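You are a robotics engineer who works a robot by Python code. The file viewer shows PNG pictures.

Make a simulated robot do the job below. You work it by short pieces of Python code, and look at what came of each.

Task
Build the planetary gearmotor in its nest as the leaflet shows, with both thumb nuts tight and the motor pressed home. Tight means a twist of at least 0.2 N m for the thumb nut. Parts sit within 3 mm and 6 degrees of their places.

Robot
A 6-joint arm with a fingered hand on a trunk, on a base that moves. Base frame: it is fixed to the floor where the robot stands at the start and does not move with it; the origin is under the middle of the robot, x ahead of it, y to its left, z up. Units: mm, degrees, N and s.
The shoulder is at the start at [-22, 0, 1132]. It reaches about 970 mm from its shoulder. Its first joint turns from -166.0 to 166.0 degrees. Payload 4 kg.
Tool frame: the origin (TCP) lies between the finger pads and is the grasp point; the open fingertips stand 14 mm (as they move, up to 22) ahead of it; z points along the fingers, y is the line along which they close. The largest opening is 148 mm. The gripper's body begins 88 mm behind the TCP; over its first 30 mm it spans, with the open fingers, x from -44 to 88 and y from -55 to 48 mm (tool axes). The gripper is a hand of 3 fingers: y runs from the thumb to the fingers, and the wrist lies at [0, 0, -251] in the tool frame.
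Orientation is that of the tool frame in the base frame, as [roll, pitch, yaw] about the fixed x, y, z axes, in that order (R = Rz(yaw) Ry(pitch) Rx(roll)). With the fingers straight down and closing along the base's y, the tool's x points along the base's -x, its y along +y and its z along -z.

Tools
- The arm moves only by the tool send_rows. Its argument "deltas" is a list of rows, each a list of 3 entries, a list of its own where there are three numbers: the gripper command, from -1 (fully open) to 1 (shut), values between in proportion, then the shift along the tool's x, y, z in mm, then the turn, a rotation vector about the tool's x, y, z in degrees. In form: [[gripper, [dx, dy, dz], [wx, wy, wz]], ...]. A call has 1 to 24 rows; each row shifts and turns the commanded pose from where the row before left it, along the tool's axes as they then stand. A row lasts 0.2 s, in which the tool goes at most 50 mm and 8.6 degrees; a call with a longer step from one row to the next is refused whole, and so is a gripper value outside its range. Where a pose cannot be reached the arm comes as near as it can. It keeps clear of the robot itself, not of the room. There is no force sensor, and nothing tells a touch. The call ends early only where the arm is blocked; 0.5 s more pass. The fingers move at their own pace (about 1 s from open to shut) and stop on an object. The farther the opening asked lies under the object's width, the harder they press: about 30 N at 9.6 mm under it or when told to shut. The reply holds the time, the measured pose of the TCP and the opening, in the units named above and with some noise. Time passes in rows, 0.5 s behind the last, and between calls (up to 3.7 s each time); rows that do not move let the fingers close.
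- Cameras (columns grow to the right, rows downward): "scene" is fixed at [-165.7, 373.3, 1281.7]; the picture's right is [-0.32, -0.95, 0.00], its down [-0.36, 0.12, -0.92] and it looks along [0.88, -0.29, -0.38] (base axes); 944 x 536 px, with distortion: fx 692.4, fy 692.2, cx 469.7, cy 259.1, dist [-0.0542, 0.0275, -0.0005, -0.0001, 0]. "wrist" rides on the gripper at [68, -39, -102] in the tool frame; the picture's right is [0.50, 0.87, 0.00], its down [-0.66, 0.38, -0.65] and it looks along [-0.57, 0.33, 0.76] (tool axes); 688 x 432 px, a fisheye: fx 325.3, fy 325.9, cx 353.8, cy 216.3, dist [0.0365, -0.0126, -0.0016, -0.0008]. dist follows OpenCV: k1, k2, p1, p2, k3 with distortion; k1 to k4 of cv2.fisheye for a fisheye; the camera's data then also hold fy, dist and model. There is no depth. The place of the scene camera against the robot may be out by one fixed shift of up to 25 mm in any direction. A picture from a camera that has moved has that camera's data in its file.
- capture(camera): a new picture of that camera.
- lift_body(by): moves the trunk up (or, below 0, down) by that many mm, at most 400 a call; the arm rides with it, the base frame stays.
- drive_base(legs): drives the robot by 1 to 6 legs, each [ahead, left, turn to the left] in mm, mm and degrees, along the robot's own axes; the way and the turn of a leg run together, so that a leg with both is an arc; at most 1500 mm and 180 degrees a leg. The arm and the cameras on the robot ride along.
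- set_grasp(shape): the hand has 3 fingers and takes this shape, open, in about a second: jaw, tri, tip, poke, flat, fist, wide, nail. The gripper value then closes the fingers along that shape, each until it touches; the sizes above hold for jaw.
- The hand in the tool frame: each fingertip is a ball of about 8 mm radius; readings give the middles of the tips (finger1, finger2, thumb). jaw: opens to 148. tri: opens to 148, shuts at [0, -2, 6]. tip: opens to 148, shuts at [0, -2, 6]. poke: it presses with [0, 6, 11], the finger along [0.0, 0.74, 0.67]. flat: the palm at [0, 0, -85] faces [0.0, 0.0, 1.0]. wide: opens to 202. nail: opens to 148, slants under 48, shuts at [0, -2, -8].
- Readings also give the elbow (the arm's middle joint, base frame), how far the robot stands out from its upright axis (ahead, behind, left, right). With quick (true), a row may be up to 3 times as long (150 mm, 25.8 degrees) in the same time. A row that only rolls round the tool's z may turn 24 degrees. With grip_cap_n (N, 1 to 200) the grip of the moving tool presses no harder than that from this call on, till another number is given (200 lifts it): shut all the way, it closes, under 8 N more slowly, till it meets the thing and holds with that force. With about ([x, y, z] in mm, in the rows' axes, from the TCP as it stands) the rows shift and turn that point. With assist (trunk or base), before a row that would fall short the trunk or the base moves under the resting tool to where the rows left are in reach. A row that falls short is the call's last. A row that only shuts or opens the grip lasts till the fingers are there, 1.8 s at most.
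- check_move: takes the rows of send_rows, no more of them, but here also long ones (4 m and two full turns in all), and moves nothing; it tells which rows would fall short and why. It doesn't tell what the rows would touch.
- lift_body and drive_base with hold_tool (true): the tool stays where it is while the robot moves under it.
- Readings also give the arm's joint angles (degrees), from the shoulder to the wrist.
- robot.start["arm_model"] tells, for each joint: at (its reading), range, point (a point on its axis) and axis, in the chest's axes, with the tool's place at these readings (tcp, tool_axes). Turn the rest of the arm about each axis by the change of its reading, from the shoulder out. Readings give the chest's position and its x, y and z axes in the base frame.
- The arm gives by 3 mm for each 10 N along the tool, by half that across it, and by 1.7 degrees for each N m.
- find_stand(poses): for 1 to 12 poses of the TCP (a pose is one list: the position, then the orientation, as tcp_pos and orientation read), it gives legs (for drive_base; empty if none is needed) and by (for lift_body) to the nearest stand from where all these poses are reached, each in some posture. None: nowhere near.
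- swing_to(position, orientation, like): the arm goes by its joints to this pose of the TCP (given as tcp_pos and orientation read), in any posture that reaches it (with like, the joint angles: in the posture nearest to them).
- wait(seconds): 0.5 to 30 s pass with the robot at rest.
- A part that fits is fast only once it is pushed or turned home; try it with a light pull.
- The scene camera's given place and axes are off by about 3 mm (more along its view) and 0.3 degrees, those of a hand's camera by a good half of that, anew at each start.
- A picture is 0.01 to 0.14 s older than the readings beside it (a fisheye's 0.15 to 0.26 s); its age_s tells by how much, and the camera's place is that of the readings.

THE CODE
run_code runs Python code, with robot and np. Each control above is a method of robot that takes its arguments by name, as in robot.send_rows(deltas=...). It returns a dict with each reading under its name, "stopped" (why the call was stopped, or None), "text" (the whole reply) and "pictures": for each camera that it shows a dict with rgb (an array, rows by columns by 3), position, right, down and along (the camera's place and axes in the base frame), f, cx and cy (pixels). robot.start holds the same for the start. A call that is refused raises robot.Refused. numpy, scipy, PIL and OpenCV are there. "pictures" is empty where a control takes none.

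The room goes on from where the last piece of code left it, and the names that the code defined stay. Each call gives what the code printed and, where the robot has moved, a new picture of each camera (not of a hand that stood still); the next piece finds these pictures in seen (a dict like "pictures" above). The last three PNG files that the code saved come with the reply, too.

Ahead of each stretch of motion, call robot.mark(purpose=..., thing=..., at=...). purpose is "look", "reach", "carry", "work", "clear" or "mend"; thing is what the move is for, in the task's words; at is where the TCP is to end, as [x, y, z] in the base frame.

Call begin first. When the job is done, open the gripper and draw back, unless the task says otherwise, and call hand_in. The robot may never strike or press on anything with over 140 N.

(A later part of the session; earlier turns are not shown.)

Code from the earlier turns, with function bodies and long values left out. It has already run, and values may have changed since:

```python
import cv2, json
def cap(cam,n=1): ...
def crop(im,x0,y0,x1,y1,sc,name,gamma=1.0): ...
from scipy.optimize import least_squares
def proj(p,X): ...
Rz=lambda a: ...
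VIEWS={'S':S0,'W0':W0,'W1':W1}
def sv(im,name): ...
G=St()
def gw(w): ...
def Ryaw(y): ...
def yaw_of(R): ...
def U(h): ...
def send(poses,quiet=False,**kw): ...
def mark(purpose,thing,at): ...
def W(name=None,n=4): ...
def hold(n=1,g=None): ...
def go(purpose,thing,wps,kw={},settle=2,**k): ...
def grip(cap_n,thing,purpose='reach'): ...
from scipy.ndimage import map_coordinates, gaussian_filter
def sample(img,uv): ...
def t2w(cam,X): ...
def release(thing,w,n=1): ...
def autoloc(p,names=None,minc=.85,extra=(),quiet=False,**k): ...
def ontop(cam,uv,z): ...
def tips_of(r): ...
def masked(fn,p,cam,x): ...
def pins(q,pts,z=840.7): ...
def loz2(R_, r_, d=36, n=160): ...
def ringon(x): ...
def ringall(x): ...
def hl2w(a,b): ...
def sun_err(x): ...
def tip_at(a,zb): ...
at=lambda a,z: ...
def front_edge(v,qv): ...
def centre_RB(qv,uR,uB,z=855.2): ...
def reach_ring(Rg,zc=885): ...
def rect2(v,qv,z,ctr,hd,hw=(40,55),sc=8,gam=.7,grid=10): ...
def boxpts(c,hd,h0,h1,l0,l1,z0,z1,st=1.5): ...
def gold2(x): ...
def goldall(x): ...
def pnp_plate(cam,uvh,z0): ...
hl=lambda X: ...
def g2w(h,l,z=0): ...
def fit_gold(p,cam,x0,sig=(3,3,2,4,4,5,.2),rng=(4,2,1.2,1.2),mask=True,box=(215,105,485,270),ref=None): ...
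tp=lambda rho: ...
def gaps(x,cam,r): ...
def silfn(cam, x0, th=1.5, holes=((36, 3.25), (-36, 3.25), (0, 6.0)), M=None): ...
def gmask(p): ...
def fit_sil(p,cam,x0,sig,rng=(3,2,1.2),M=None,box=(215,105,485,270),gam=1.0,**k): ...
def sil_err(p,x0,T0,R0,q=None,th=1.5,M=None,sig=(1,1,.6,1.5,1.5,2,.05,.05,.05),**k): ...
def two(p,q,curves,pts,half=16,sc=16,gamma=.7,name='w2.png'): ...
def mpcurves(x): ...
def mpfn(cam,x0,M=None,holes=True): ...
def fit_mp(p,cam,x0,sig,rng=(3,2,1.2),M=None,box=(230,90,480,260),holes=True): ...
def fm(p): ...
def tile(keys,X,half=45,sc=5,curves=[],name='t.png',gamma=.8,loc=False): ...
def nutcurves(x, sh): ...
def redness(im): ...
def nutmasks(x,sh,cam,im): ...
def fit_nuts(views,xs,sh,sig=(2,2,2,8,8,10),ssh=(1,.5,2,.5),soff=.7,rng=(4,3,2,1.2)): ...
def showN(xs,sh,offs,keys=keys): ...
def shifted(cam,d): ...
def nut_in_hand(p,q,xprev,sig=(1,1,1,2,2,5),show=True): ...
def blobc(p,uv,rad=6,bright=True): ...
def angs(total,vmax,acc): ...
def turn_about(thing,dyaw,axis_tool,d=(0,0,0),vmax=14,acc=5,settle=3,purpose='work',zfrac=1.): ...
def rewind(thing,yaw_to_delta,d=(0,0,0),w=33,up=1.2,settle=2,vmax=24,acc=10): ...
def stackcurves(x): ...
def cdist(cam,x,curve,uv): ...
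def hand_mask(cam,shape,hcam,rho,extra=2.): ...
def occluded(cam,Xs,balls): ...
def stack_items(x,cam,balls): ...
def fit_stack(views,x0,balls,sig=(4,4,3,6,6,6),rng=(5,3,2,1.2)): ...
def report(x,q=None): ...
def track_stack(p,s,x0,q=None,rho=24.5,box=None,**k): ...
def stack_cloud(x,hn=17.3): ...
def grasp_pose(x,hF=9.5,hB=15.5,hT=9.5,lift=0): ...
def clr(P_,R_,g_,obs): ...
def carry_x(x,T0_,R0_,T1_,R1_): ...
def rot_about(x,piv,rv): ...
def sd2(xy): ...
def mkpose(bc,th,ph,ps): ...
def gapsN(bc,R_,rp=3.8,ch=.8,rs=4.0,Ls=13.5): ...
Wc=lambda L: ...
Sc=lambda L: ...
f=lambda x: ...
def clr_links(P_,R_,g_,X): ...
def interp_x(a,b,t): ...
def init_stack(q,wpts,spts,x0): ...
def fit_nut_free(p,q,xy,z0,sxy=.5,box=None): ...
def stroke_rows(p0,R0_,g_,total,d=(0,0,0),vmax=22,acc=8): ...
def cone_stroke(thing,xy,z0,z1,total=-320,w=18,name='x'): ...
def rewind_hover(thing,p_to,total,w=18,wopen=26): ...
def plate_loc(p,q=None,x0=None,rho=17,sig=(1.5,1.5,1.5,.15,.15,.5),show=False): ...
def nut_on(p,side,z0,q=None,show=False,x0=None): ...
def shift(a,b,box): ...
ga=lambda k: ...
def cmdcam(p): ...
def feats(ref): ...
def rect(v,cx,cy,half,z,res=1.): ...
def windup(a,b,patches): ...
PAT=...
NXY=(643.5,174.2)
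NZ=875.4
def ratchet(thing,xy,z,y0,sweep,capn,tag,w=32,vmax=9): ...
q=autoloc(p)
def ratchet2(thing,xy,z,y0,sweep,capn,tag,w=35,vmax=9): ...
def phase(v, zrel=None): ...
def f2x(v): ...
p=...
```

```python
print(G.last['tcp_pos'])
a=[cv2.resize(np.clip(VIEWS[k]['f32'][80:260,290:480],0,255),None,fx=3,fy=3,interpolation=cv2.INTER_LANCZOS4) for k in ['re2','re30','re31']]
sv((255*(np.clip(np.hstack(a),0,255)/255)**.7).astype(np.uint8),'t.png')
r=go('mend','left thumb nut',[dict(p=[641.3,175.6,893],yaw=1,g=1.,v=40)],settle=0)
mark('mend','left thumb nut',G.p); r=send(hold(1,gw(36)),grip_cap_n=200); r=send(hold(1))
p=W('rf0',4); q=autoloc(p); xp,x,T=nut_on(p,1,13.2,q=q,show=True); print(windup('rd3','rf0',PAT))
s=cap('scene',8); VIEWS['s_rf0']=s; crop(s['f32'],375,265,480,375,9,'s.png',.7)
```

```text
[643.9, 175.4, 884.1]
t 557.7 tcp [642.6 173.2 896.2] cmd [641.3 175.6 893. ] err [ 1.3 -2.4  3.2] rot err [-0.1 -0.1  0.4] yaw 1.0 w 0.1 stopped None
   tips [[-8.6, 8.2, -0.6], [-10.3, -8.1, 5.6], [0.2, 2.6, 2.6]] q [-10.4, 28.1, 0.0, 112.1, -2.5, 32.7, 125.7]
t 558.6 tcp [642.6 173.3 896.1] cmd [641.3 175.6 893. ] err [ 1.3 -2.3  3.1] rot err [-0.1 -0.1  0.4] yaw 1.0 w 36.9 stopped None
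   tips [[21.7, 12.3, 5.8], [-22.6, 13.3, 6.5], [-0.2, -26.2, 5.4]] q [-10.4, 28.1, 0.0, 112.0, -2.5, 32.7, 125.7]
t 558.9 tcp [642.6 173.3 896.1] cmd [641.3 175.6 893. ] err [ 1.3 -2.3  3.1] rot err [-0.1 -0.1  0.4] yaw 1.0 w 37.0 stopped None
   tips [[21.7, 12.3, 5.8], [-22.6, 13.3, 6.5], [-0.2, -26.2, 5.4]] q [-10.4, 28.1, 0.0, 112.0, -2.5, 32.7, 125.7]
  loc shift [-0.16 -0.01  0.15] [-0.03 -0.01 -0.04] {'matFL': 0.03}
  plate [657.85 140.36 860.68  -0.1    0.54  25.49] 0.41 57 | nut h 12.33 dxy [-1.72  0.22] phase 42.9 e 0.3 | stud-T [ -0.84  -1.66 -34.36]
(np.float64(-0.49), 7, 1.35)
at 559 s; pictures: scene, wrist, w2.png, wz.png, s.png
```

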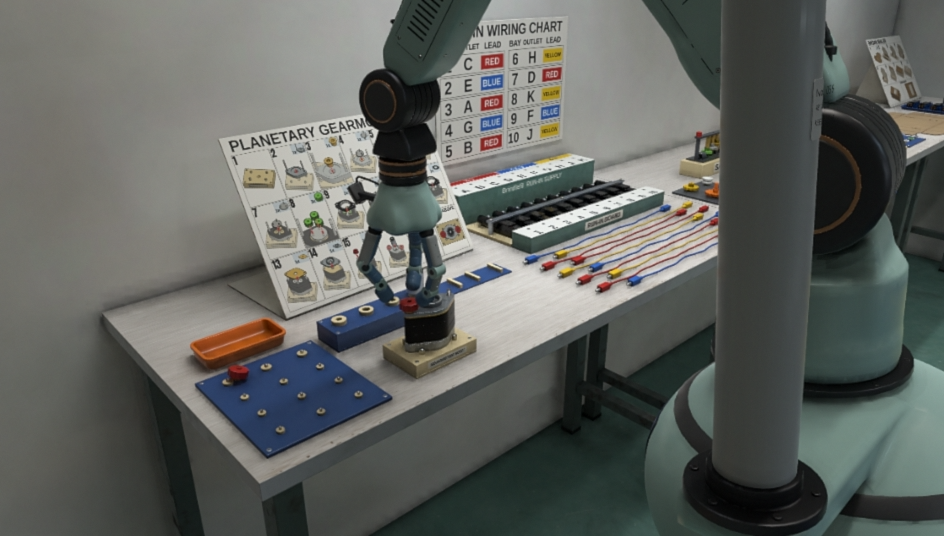

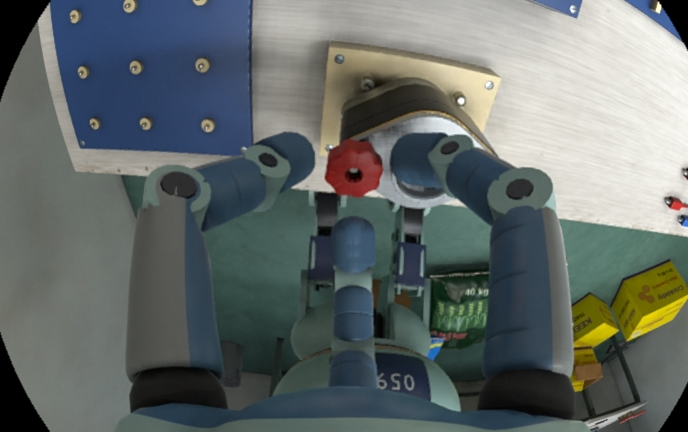

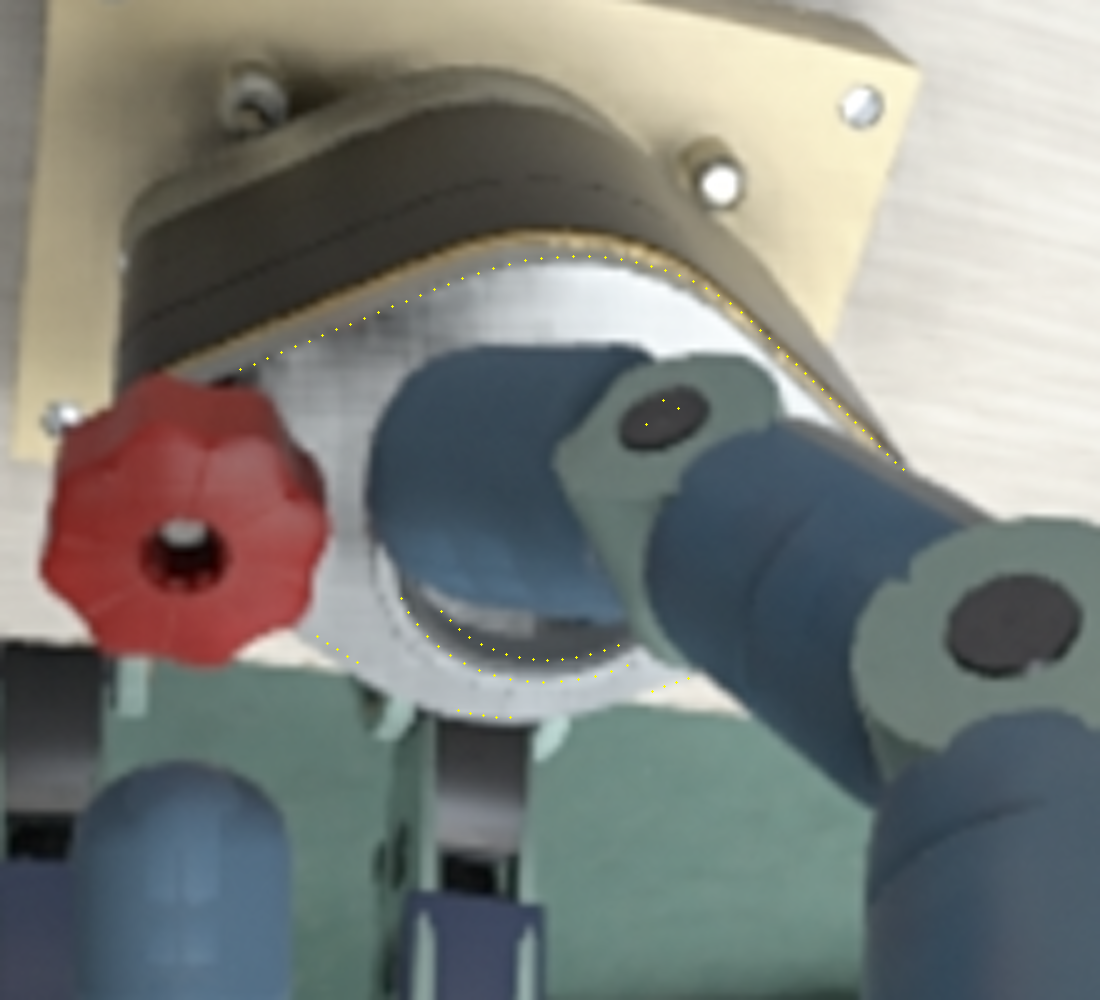

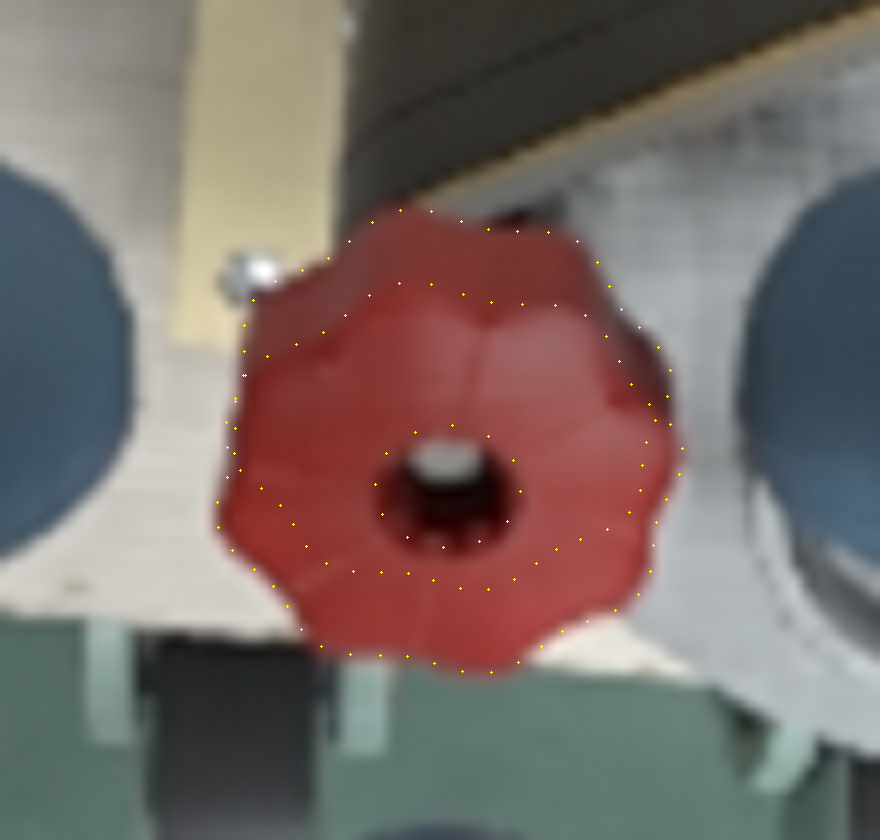

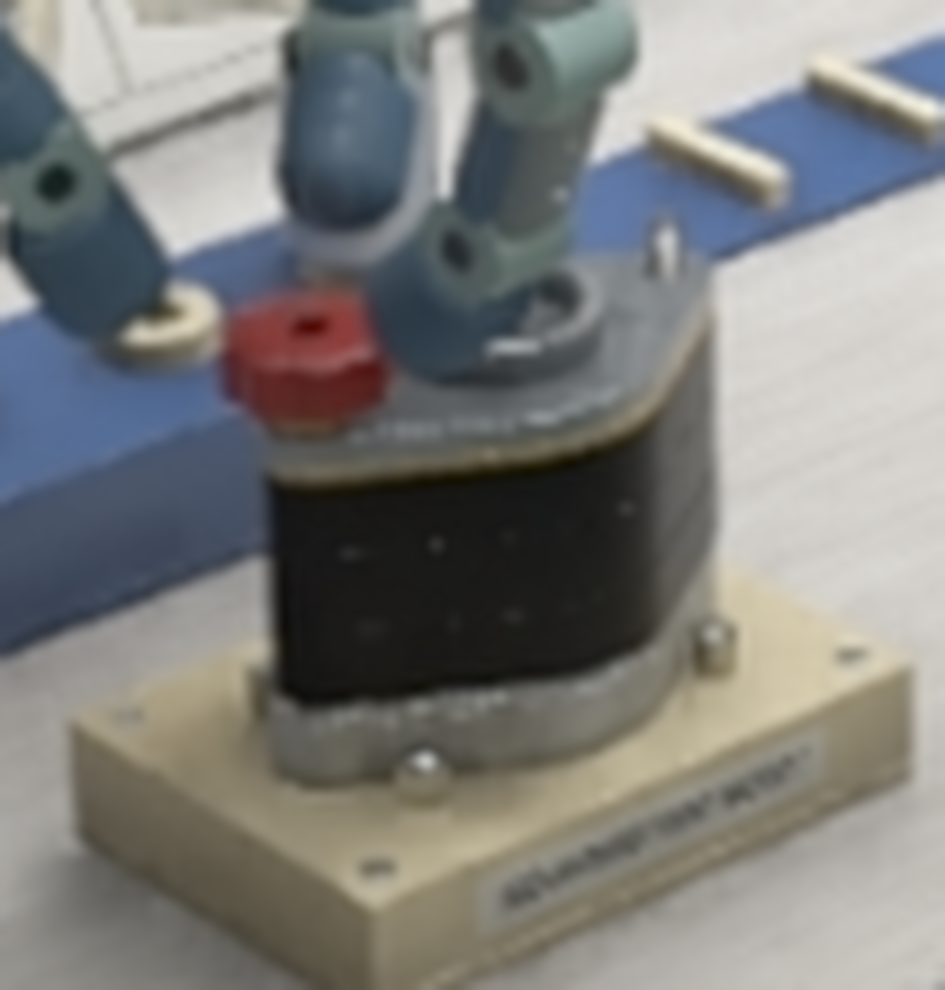

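```python
p=VIEWS['rf0']; s=VIEWS['s_rf0']; q=autoloc(p)
xs=track_stack(p,s,np.r_[658.2,140.6,862.3,0,0,26.],q=q,rho=26)
x=fit_nut_free(p,q,(642,173),875)
```

```text
loc shift [-0.16 -0.01  0.15] [-0.03 -0.01 -0.04] {'matFL': 0.03}
e 0.49 [657.47 141.09 862.32  -0.18  -0.44  24.71]
tilt 0.5 dir 170.0 heading 24.7 lowest [635.1 174.7 801.9] bottom c [658.  141.  802.1] shaft end - hole [ -0.2  -0.3 -13.2]
   pFL [-18.2  29.5   5.9] 4.1   pFR [-18.6 -29.4   5.5] 4.4   pBL [19.  29.3  5.5] 4.7   pBR [ 18.4 -29.8   5.4] 4.5
tips in stack frame [[16.5, 16.4, 26.9], [-24.7, 32.8, 26.6], [11.4, 60.4, 27.6]]
  nut [641.07 173.22 873.45   1.68   1.7   42.19] 0.31
at 559 s; pictures: w2.png, s2.png, wz.png
```

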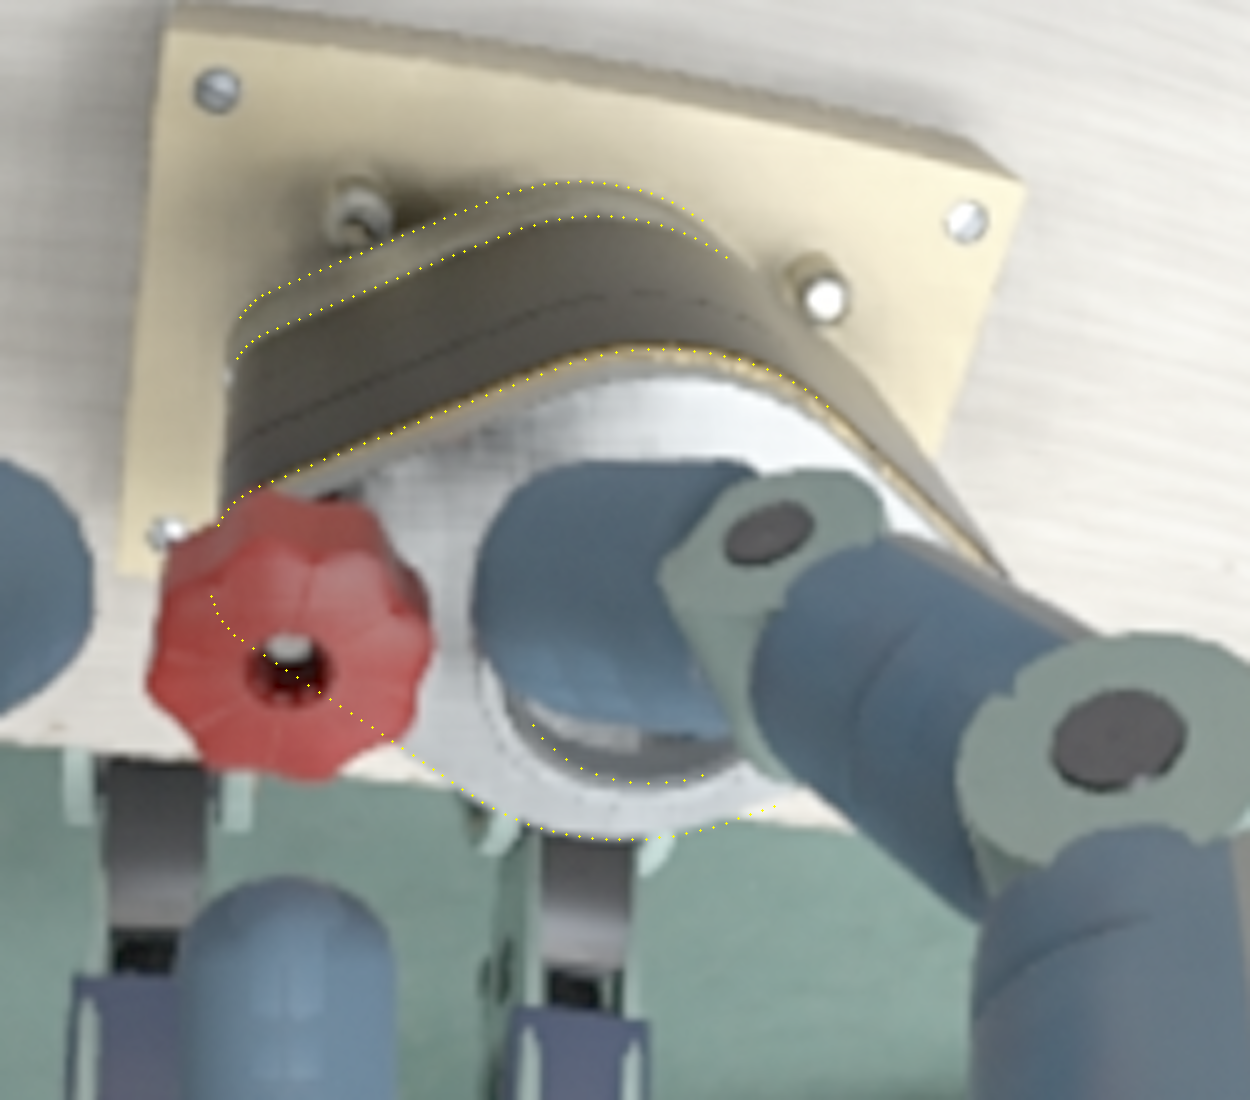

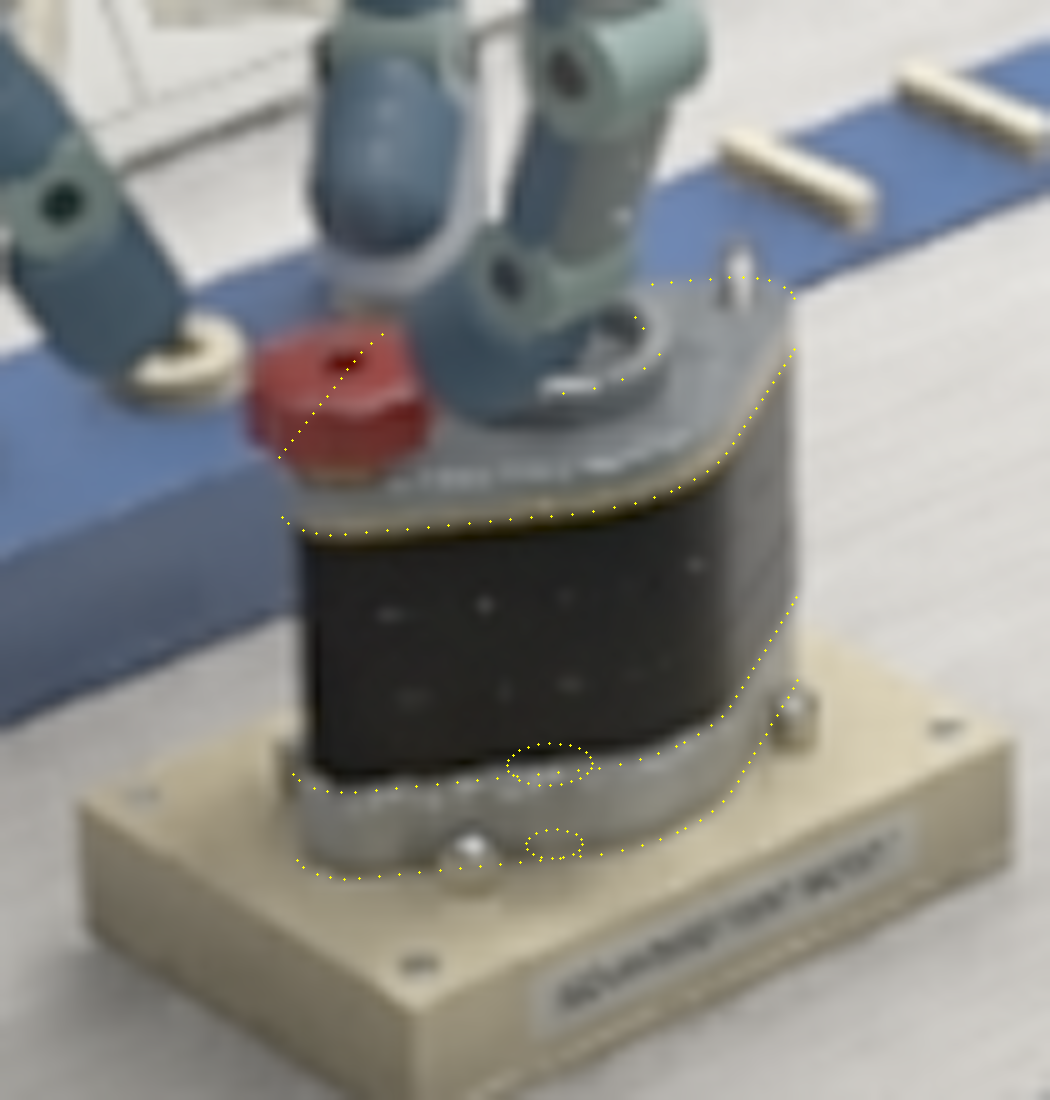

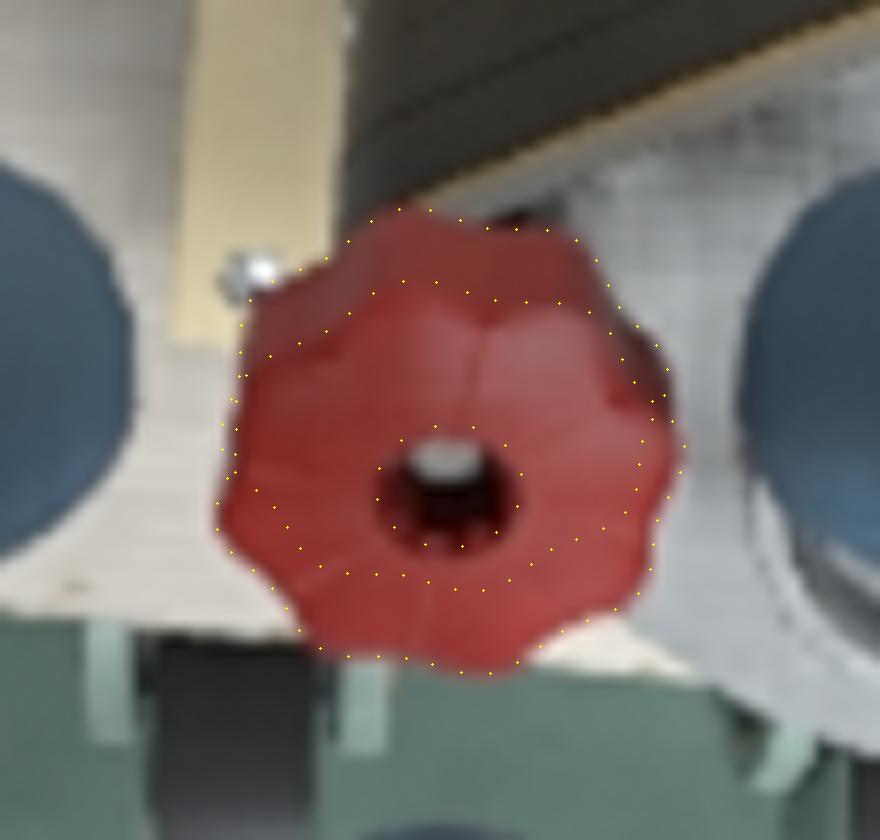

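```python
r=go('mend','left thumb nut',[dict(p=[639.8,174.3,893],yaw=35,w=36,v=30,b=0),dict(p=[639.8,174.3,877.2],yaw=35,w=36,v=35)],settle=2)
NXY=(641.6,173.3); NZ=875.
p=W('rf1',4); q=autoloc(p); x1=fit_nut_free(p,q,NXY,NZ); print('nut-T',(x1[:3]-t2w(q,[0,0,0])).round(2),phase(p))
s=cap('scene',8); crop(s['f32'],385,275,460,330,12,'s.png',.7)
```

```text
t 561.0 tcp [641.3 173.2 880.6] cmd [639.8 174.3 877.2] err [ 1.5 -1.1  3.4] rot err [-0.05 -0.28  0.2 ] yaw 35.0 w 37.0 stopped None
   tips [[21.7, 12.3, 5.8], [-22.6, 13.3, 6.5], [-0.2, -26.2, 5.4]] q [-10.4, 29.7, 0.0, 112.5, -2.7, 30.6, 92.2]
  loc shift [ 0.09 -0.82  0.79] [-0.1   0.07  0.1 ] {'bsFR': 0.09}
  nut [642.13 171.3  873.57  -0.36  -1.04  -1.39] 0.3
nut-T [-0.62 -1.17 -6.41] (np.float64(41.5), 0.55, (np.float64(353.7), np.float64(192.0)))
at 561 s; pictures: scene, wrist, wz.png, s.png
```

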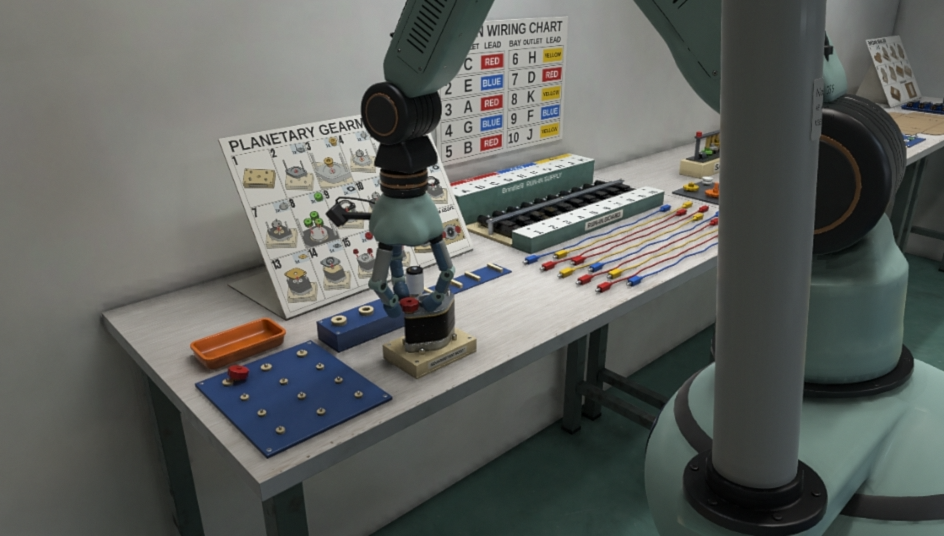

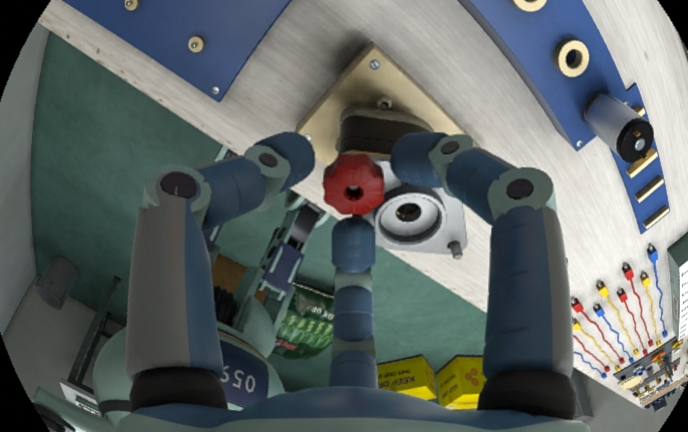

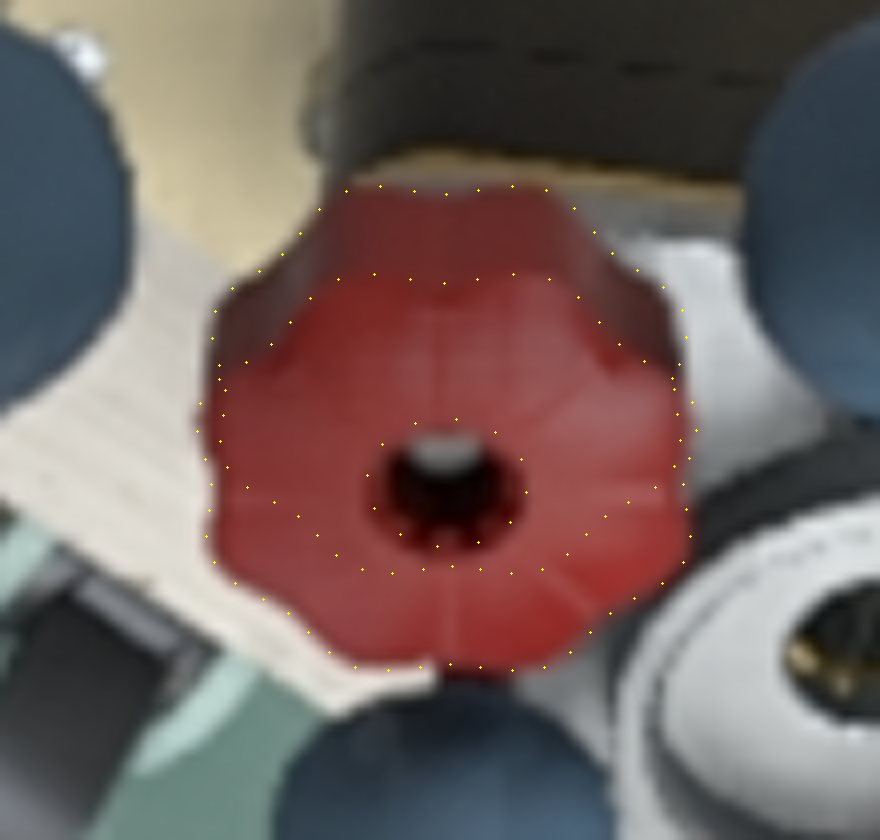

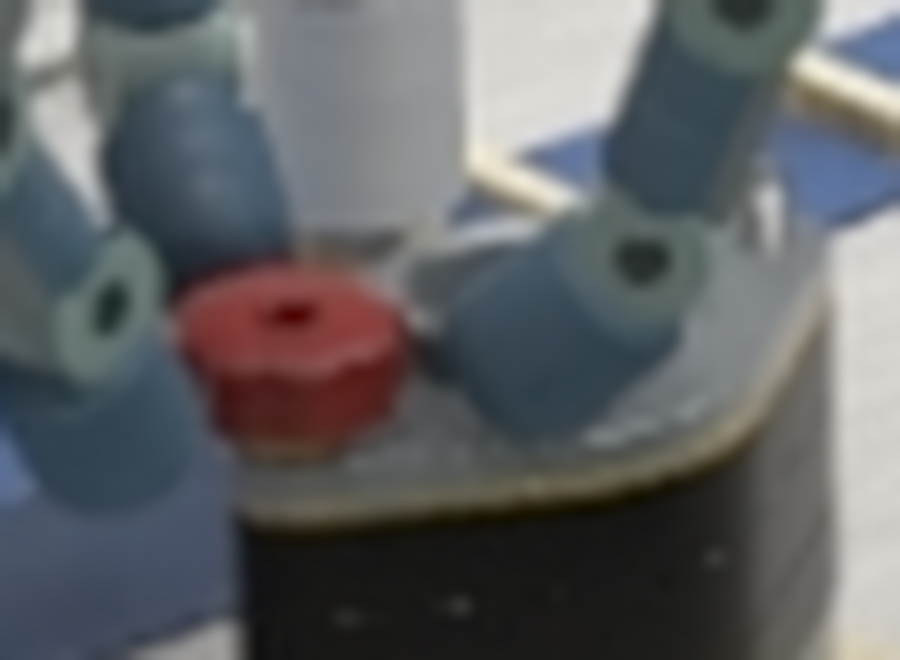

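```python
mark('mend','left thumb nut',[639.6,173.6,875.2])
r=send([(np.array([639.6,173.6,875.2]),G.R.copy(),G.g)],quiet=True)
r=grip(24,'left thumb nut','mend')
p=W('rf2',2); print(phase(p),f2x(p))
r=turn_about('left thumb nut',-26,(0,-.5),d=(1.6,1.5,0),vmax=7,acc=4,settle=1,purpose='mend',zfrac=.6)
p=W('rf3',3); q=autoloc(p); x1=fit_nut_free(p,q,(642.6,174),874.5); print('nut-T',(x1[:3]-t2w(q,[0,0,0])).round(2),phase(p),f2x(p),windup('nl_m','rf3',PAT))
s=cap('scene',8); crop(s['f32'],375,265,480,375,9,'s.png',.7)
```

```text
t 562.8 tcp [641.4 174.1 876.6] cmd [639.6 173.6 875.2] err [1.8 0.5 1.4] rot err [-0.11 -0.2   0.2 ] yaw 35.0 w 22.8 stopped None
   tips [[16.2, 9.5, 5.5], [-15.3, 9.4, 5.0], [-0.3, -17.6, 5.2]] q [-10.4, 30.0, 0.0, 112.6, -2.8, 30.2, 92.2]
(np.float64(43.4), 0.64, (np.float64(353.2), np.float64(193.0))) 353.5
t 564.5 tcp [641.9 174.8 877.2] cmd [640.99 175.02 875.2 ] err [ 0.91 -0.22  2.  ] rot err [ 0.02 -0.1   0.7 ] yaw 9.0 w 23.4 stopped None
   tips [[18.1, 6.4, 4.9], [-11.5, 12.7, 5.7], [-0.1, -17.0, 4.8]] q [-10.5, 30.3, 0.0, 112.2, -2.7, 30.4, 117.7]
  loc shift [0.04 0.28 0.93] [-0.01 -0.16  0.01] {'bsFR': 0.04, 'matFL': 0.12}
  nut [643.23 173.49 874.16  -0.47   0.52  37.99] 0.29
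nut-T [-0.09 -0.71 -3.93] (np.float64(36.0), 0.56, (np.float64(355.9), np.float64(193.7))) 363.5 (np.float64(0.12), 12, 0.55)
at 564 s; pictures: scene, wrist, wz.png, s.png
```

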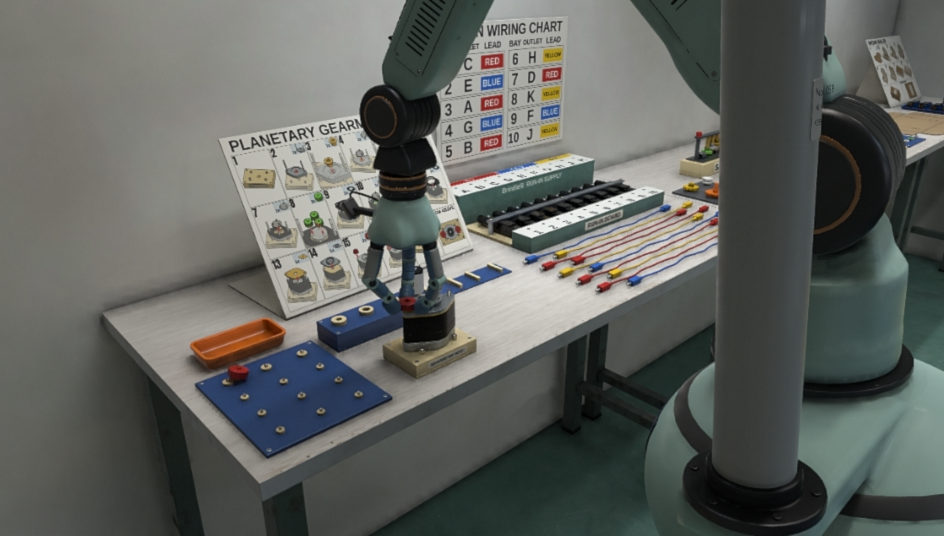

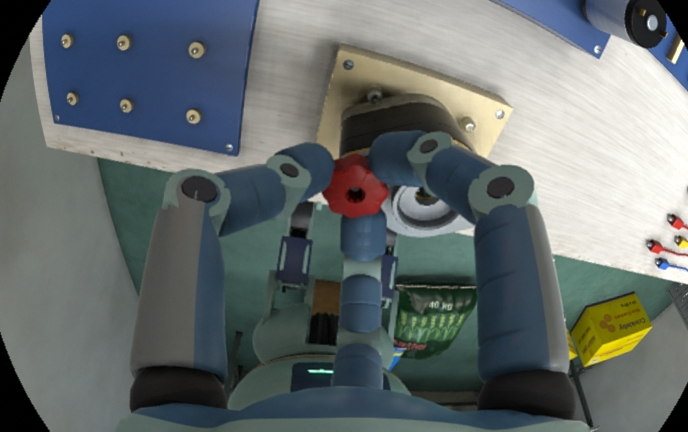

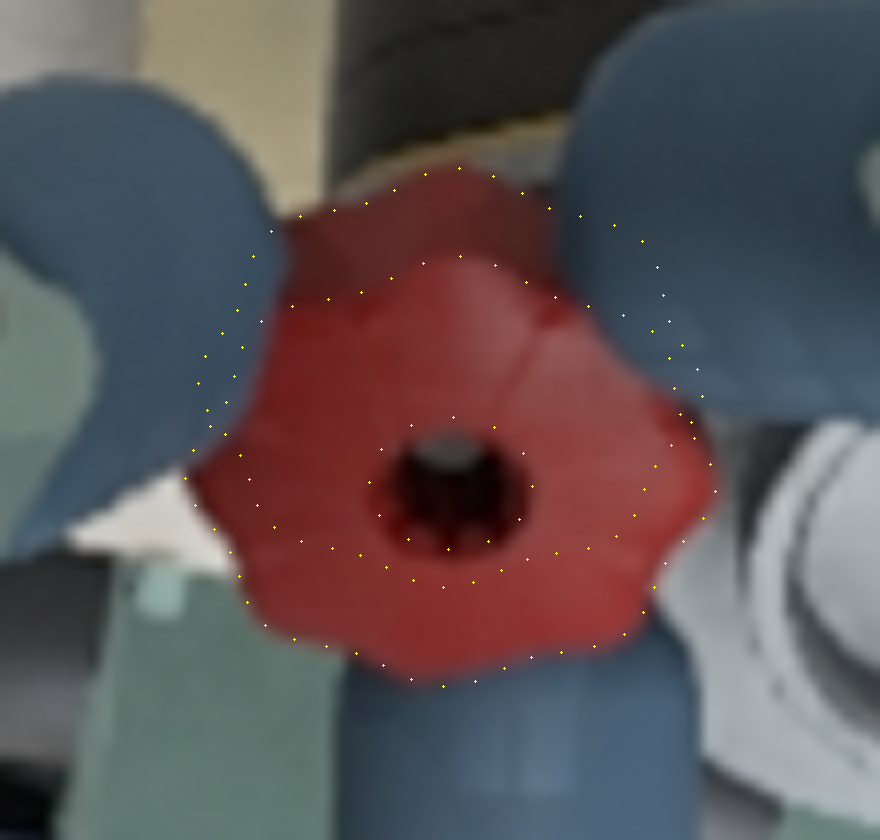

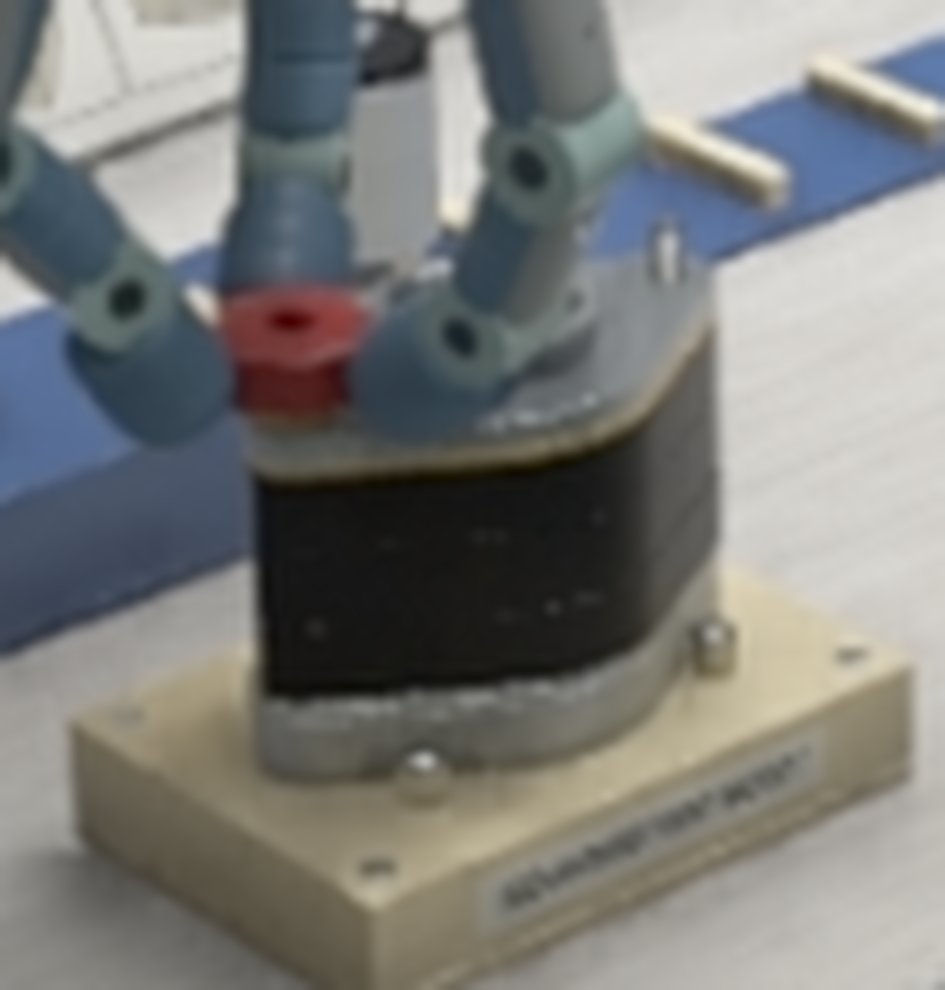

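```python
mark('mend','left thumb nut',G.p)
for i in range(3):
    r=send(hold(2),quiet=True); p=W('rf4%d'%i,2); print(r['time'],r['tcp_pos'],r['orientation'],r['width'],r['fingertips'],phase(p),f2x(p),windup('rf3','rf4%d'%i,PAT))
    if min(t[2] for t in r['fingertips'])<3.4 or f2x(p)<356: break
crop(p['f32'],280,110,470,260,6,'wz.png',.8)
```

```text
565.2 [642.3, 174.9, 877.2] [-180.0, -0.1, 9.8] 23.7 [[17.4, 7.5, 4.4], [-13.5, 10.9, 5.4], [-0.1, -17.0, 4.8]] (np.float64(34.5), 0.65, (np.float64(355.2), np.float64(194.5))) 361.0 (np.float64(0.15), 11, 0.18)
565.8 [642.4, 175.0, 877.2] [-180.0, -0.1, 9.8] 23.7 [[15.4, 8.2, 5.3], [-13.7, 10.9, 4.5], [-0.1, -17.0, 4.8]] (np.float64(33.0), 0.65, (np.float64(354.1), np.float64(195.3))) 358.5 (np.float64(0.24), 11, 0.17)
566.3 [642.6, 174.2, 877.8] [180.0, 0.0, 10.0] 23.5 [[15.0, 7.1, 4.2], [-14.7, 10.3, 4.4], [-0.1, -17.0, 4.8]] (np.float64(30.8), 0.59, (np.float64(354.2), np.float64(195.9))) 357.0 (np.float64(0.26), 11, 0.2)
at 566 s; pictures: scene, wrist, wz.png
```

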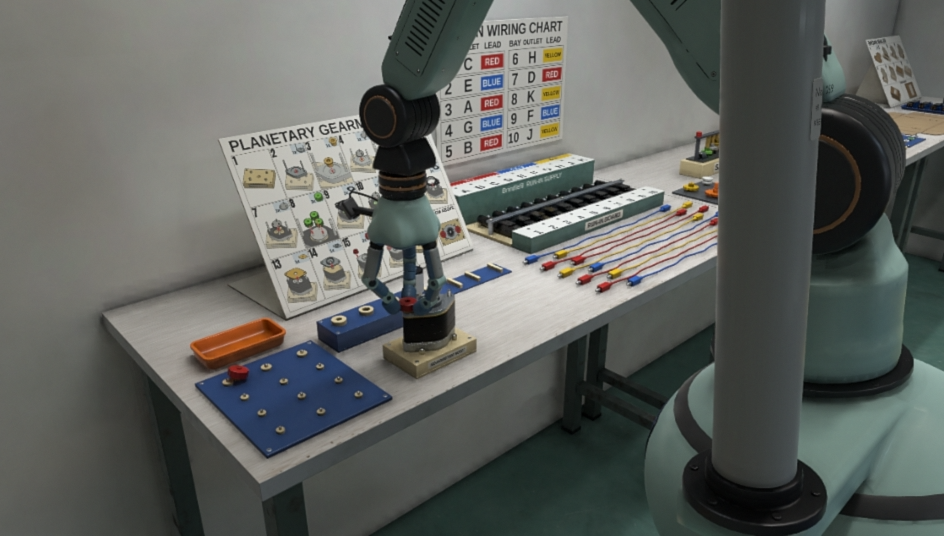

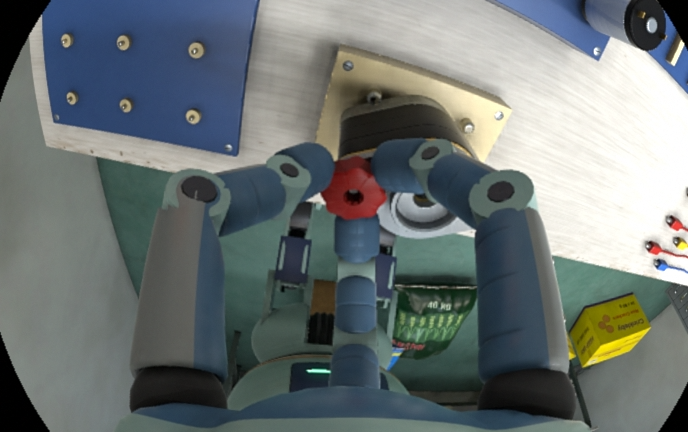

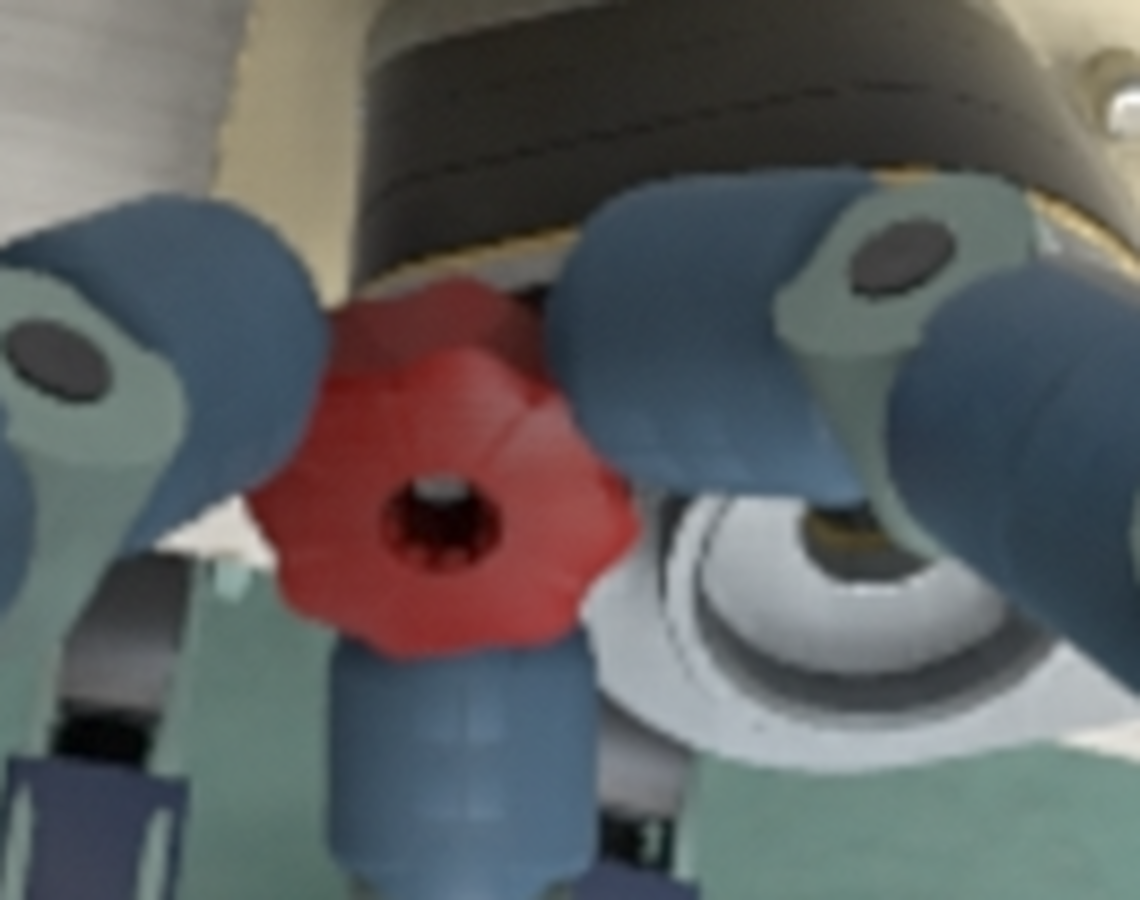

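```python
r=turn_about('left thumb nut',-5,(0,-.5),vmax=2,acc=2,settle=2,purpose='work')
p=W('rf5',2); print(phase(p),f2x(p),windup('rf3','rf5',PAT))
r=release('left thumb nut',33); r=send(hold(2))
p=W('rf6',3); print(phase(p),f2x(p),windup('rf3','rf6',PAT),windup('rf6','rf5',PAT))
s=cap('scene',8); crop(s['f32'],375,265,480,375,9,'s.png',.7)
a=[cv2.resize(np.clip(VIEWS[k]['f32'][80:260,290:480],0,255),None,fx=4.5,fy=4.5,interpolation=cv2.INTER_LANCZOS4) for k in ['rf5','rf6']]
sv((255*(np.clip(np.hstack(a),0,255)/255)**.7).astype(np.uint8),'t.png')
```

```text
t 568.0 tcp [642.5 174.1 877.8] cmd [640.95 175.01 875.2 ] err [ 1.55 -0.91  2.6 ] rot err [ 0.11 -0.09  0.3 ] yaw 4.0 w 0.0 stopped None
   tips [[-7.9, 7.8, -2.1], [-9.5, -7.6, 4.9], [0.0, 1.1, 3.6]] q [-10.4, 30.3, 0.0, 112.0, -2.4, 30.6, 122.8]
(np.float64(9.6), 0.38, (np.float64(372.3), np.float64(175.0))) 367.0 (np.float64(-0.34), 8, 0.24)
t 569.1 tcp [642.4 174.2 877.9] cmd [640.95 175.01 875.2 ] err [ 1.45 -0.81  2.7 ] rot err [ 0.11 -0.09  0.4 ] yaw 4.0 w 31.2 stopped None
   tips [[21.9, 11.7, 6.5], [-21.1, 11.4, 5.7], [0.3, -24.0, 5.6]] q [-10.4, 30.3, 0.0, 112.0, -2.4, 30.6, 122.8]
t 569.6 tcp [642.5 174.2 877.9] cmd [640.95 175.01 875.2 ] err [ 1.55 -0.81  2.7 ] rot err [ 0.11 -0.09  0.4 ] yaw 4.0 w 31.5 stopped None
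   tips [[21.9, 11.7, 6.5], [-21.1, 11.4, 5.7], [0.3, -24.0, 5.6]] q [-10.4, 30.3, 0.0, 112.0, -2.5, 30.6, 122.8]
code348:3: RuntimeWarning: invalid value encountered in scalar divide
  q=cmdcam(v); im=v['f32']; sub=im[172:212,336:374]; d=np.clip(25-sub.max(2),0,None); yy,xx=np.mgrid[172:212,336:374]; cy_,cx_=(d*yy).sum()/d.sum(),(d*xx).sum()/d.sum()
(np.float64(0.0), 0.0, (np.float64(nan), np.float64(nan))) 352.5 (np.float64(-0.31), 8, 1.53) (np.float64(-0.03), 9, 0.2)
at 570 s; pictures: scene, wrist, s.png, t.png
```

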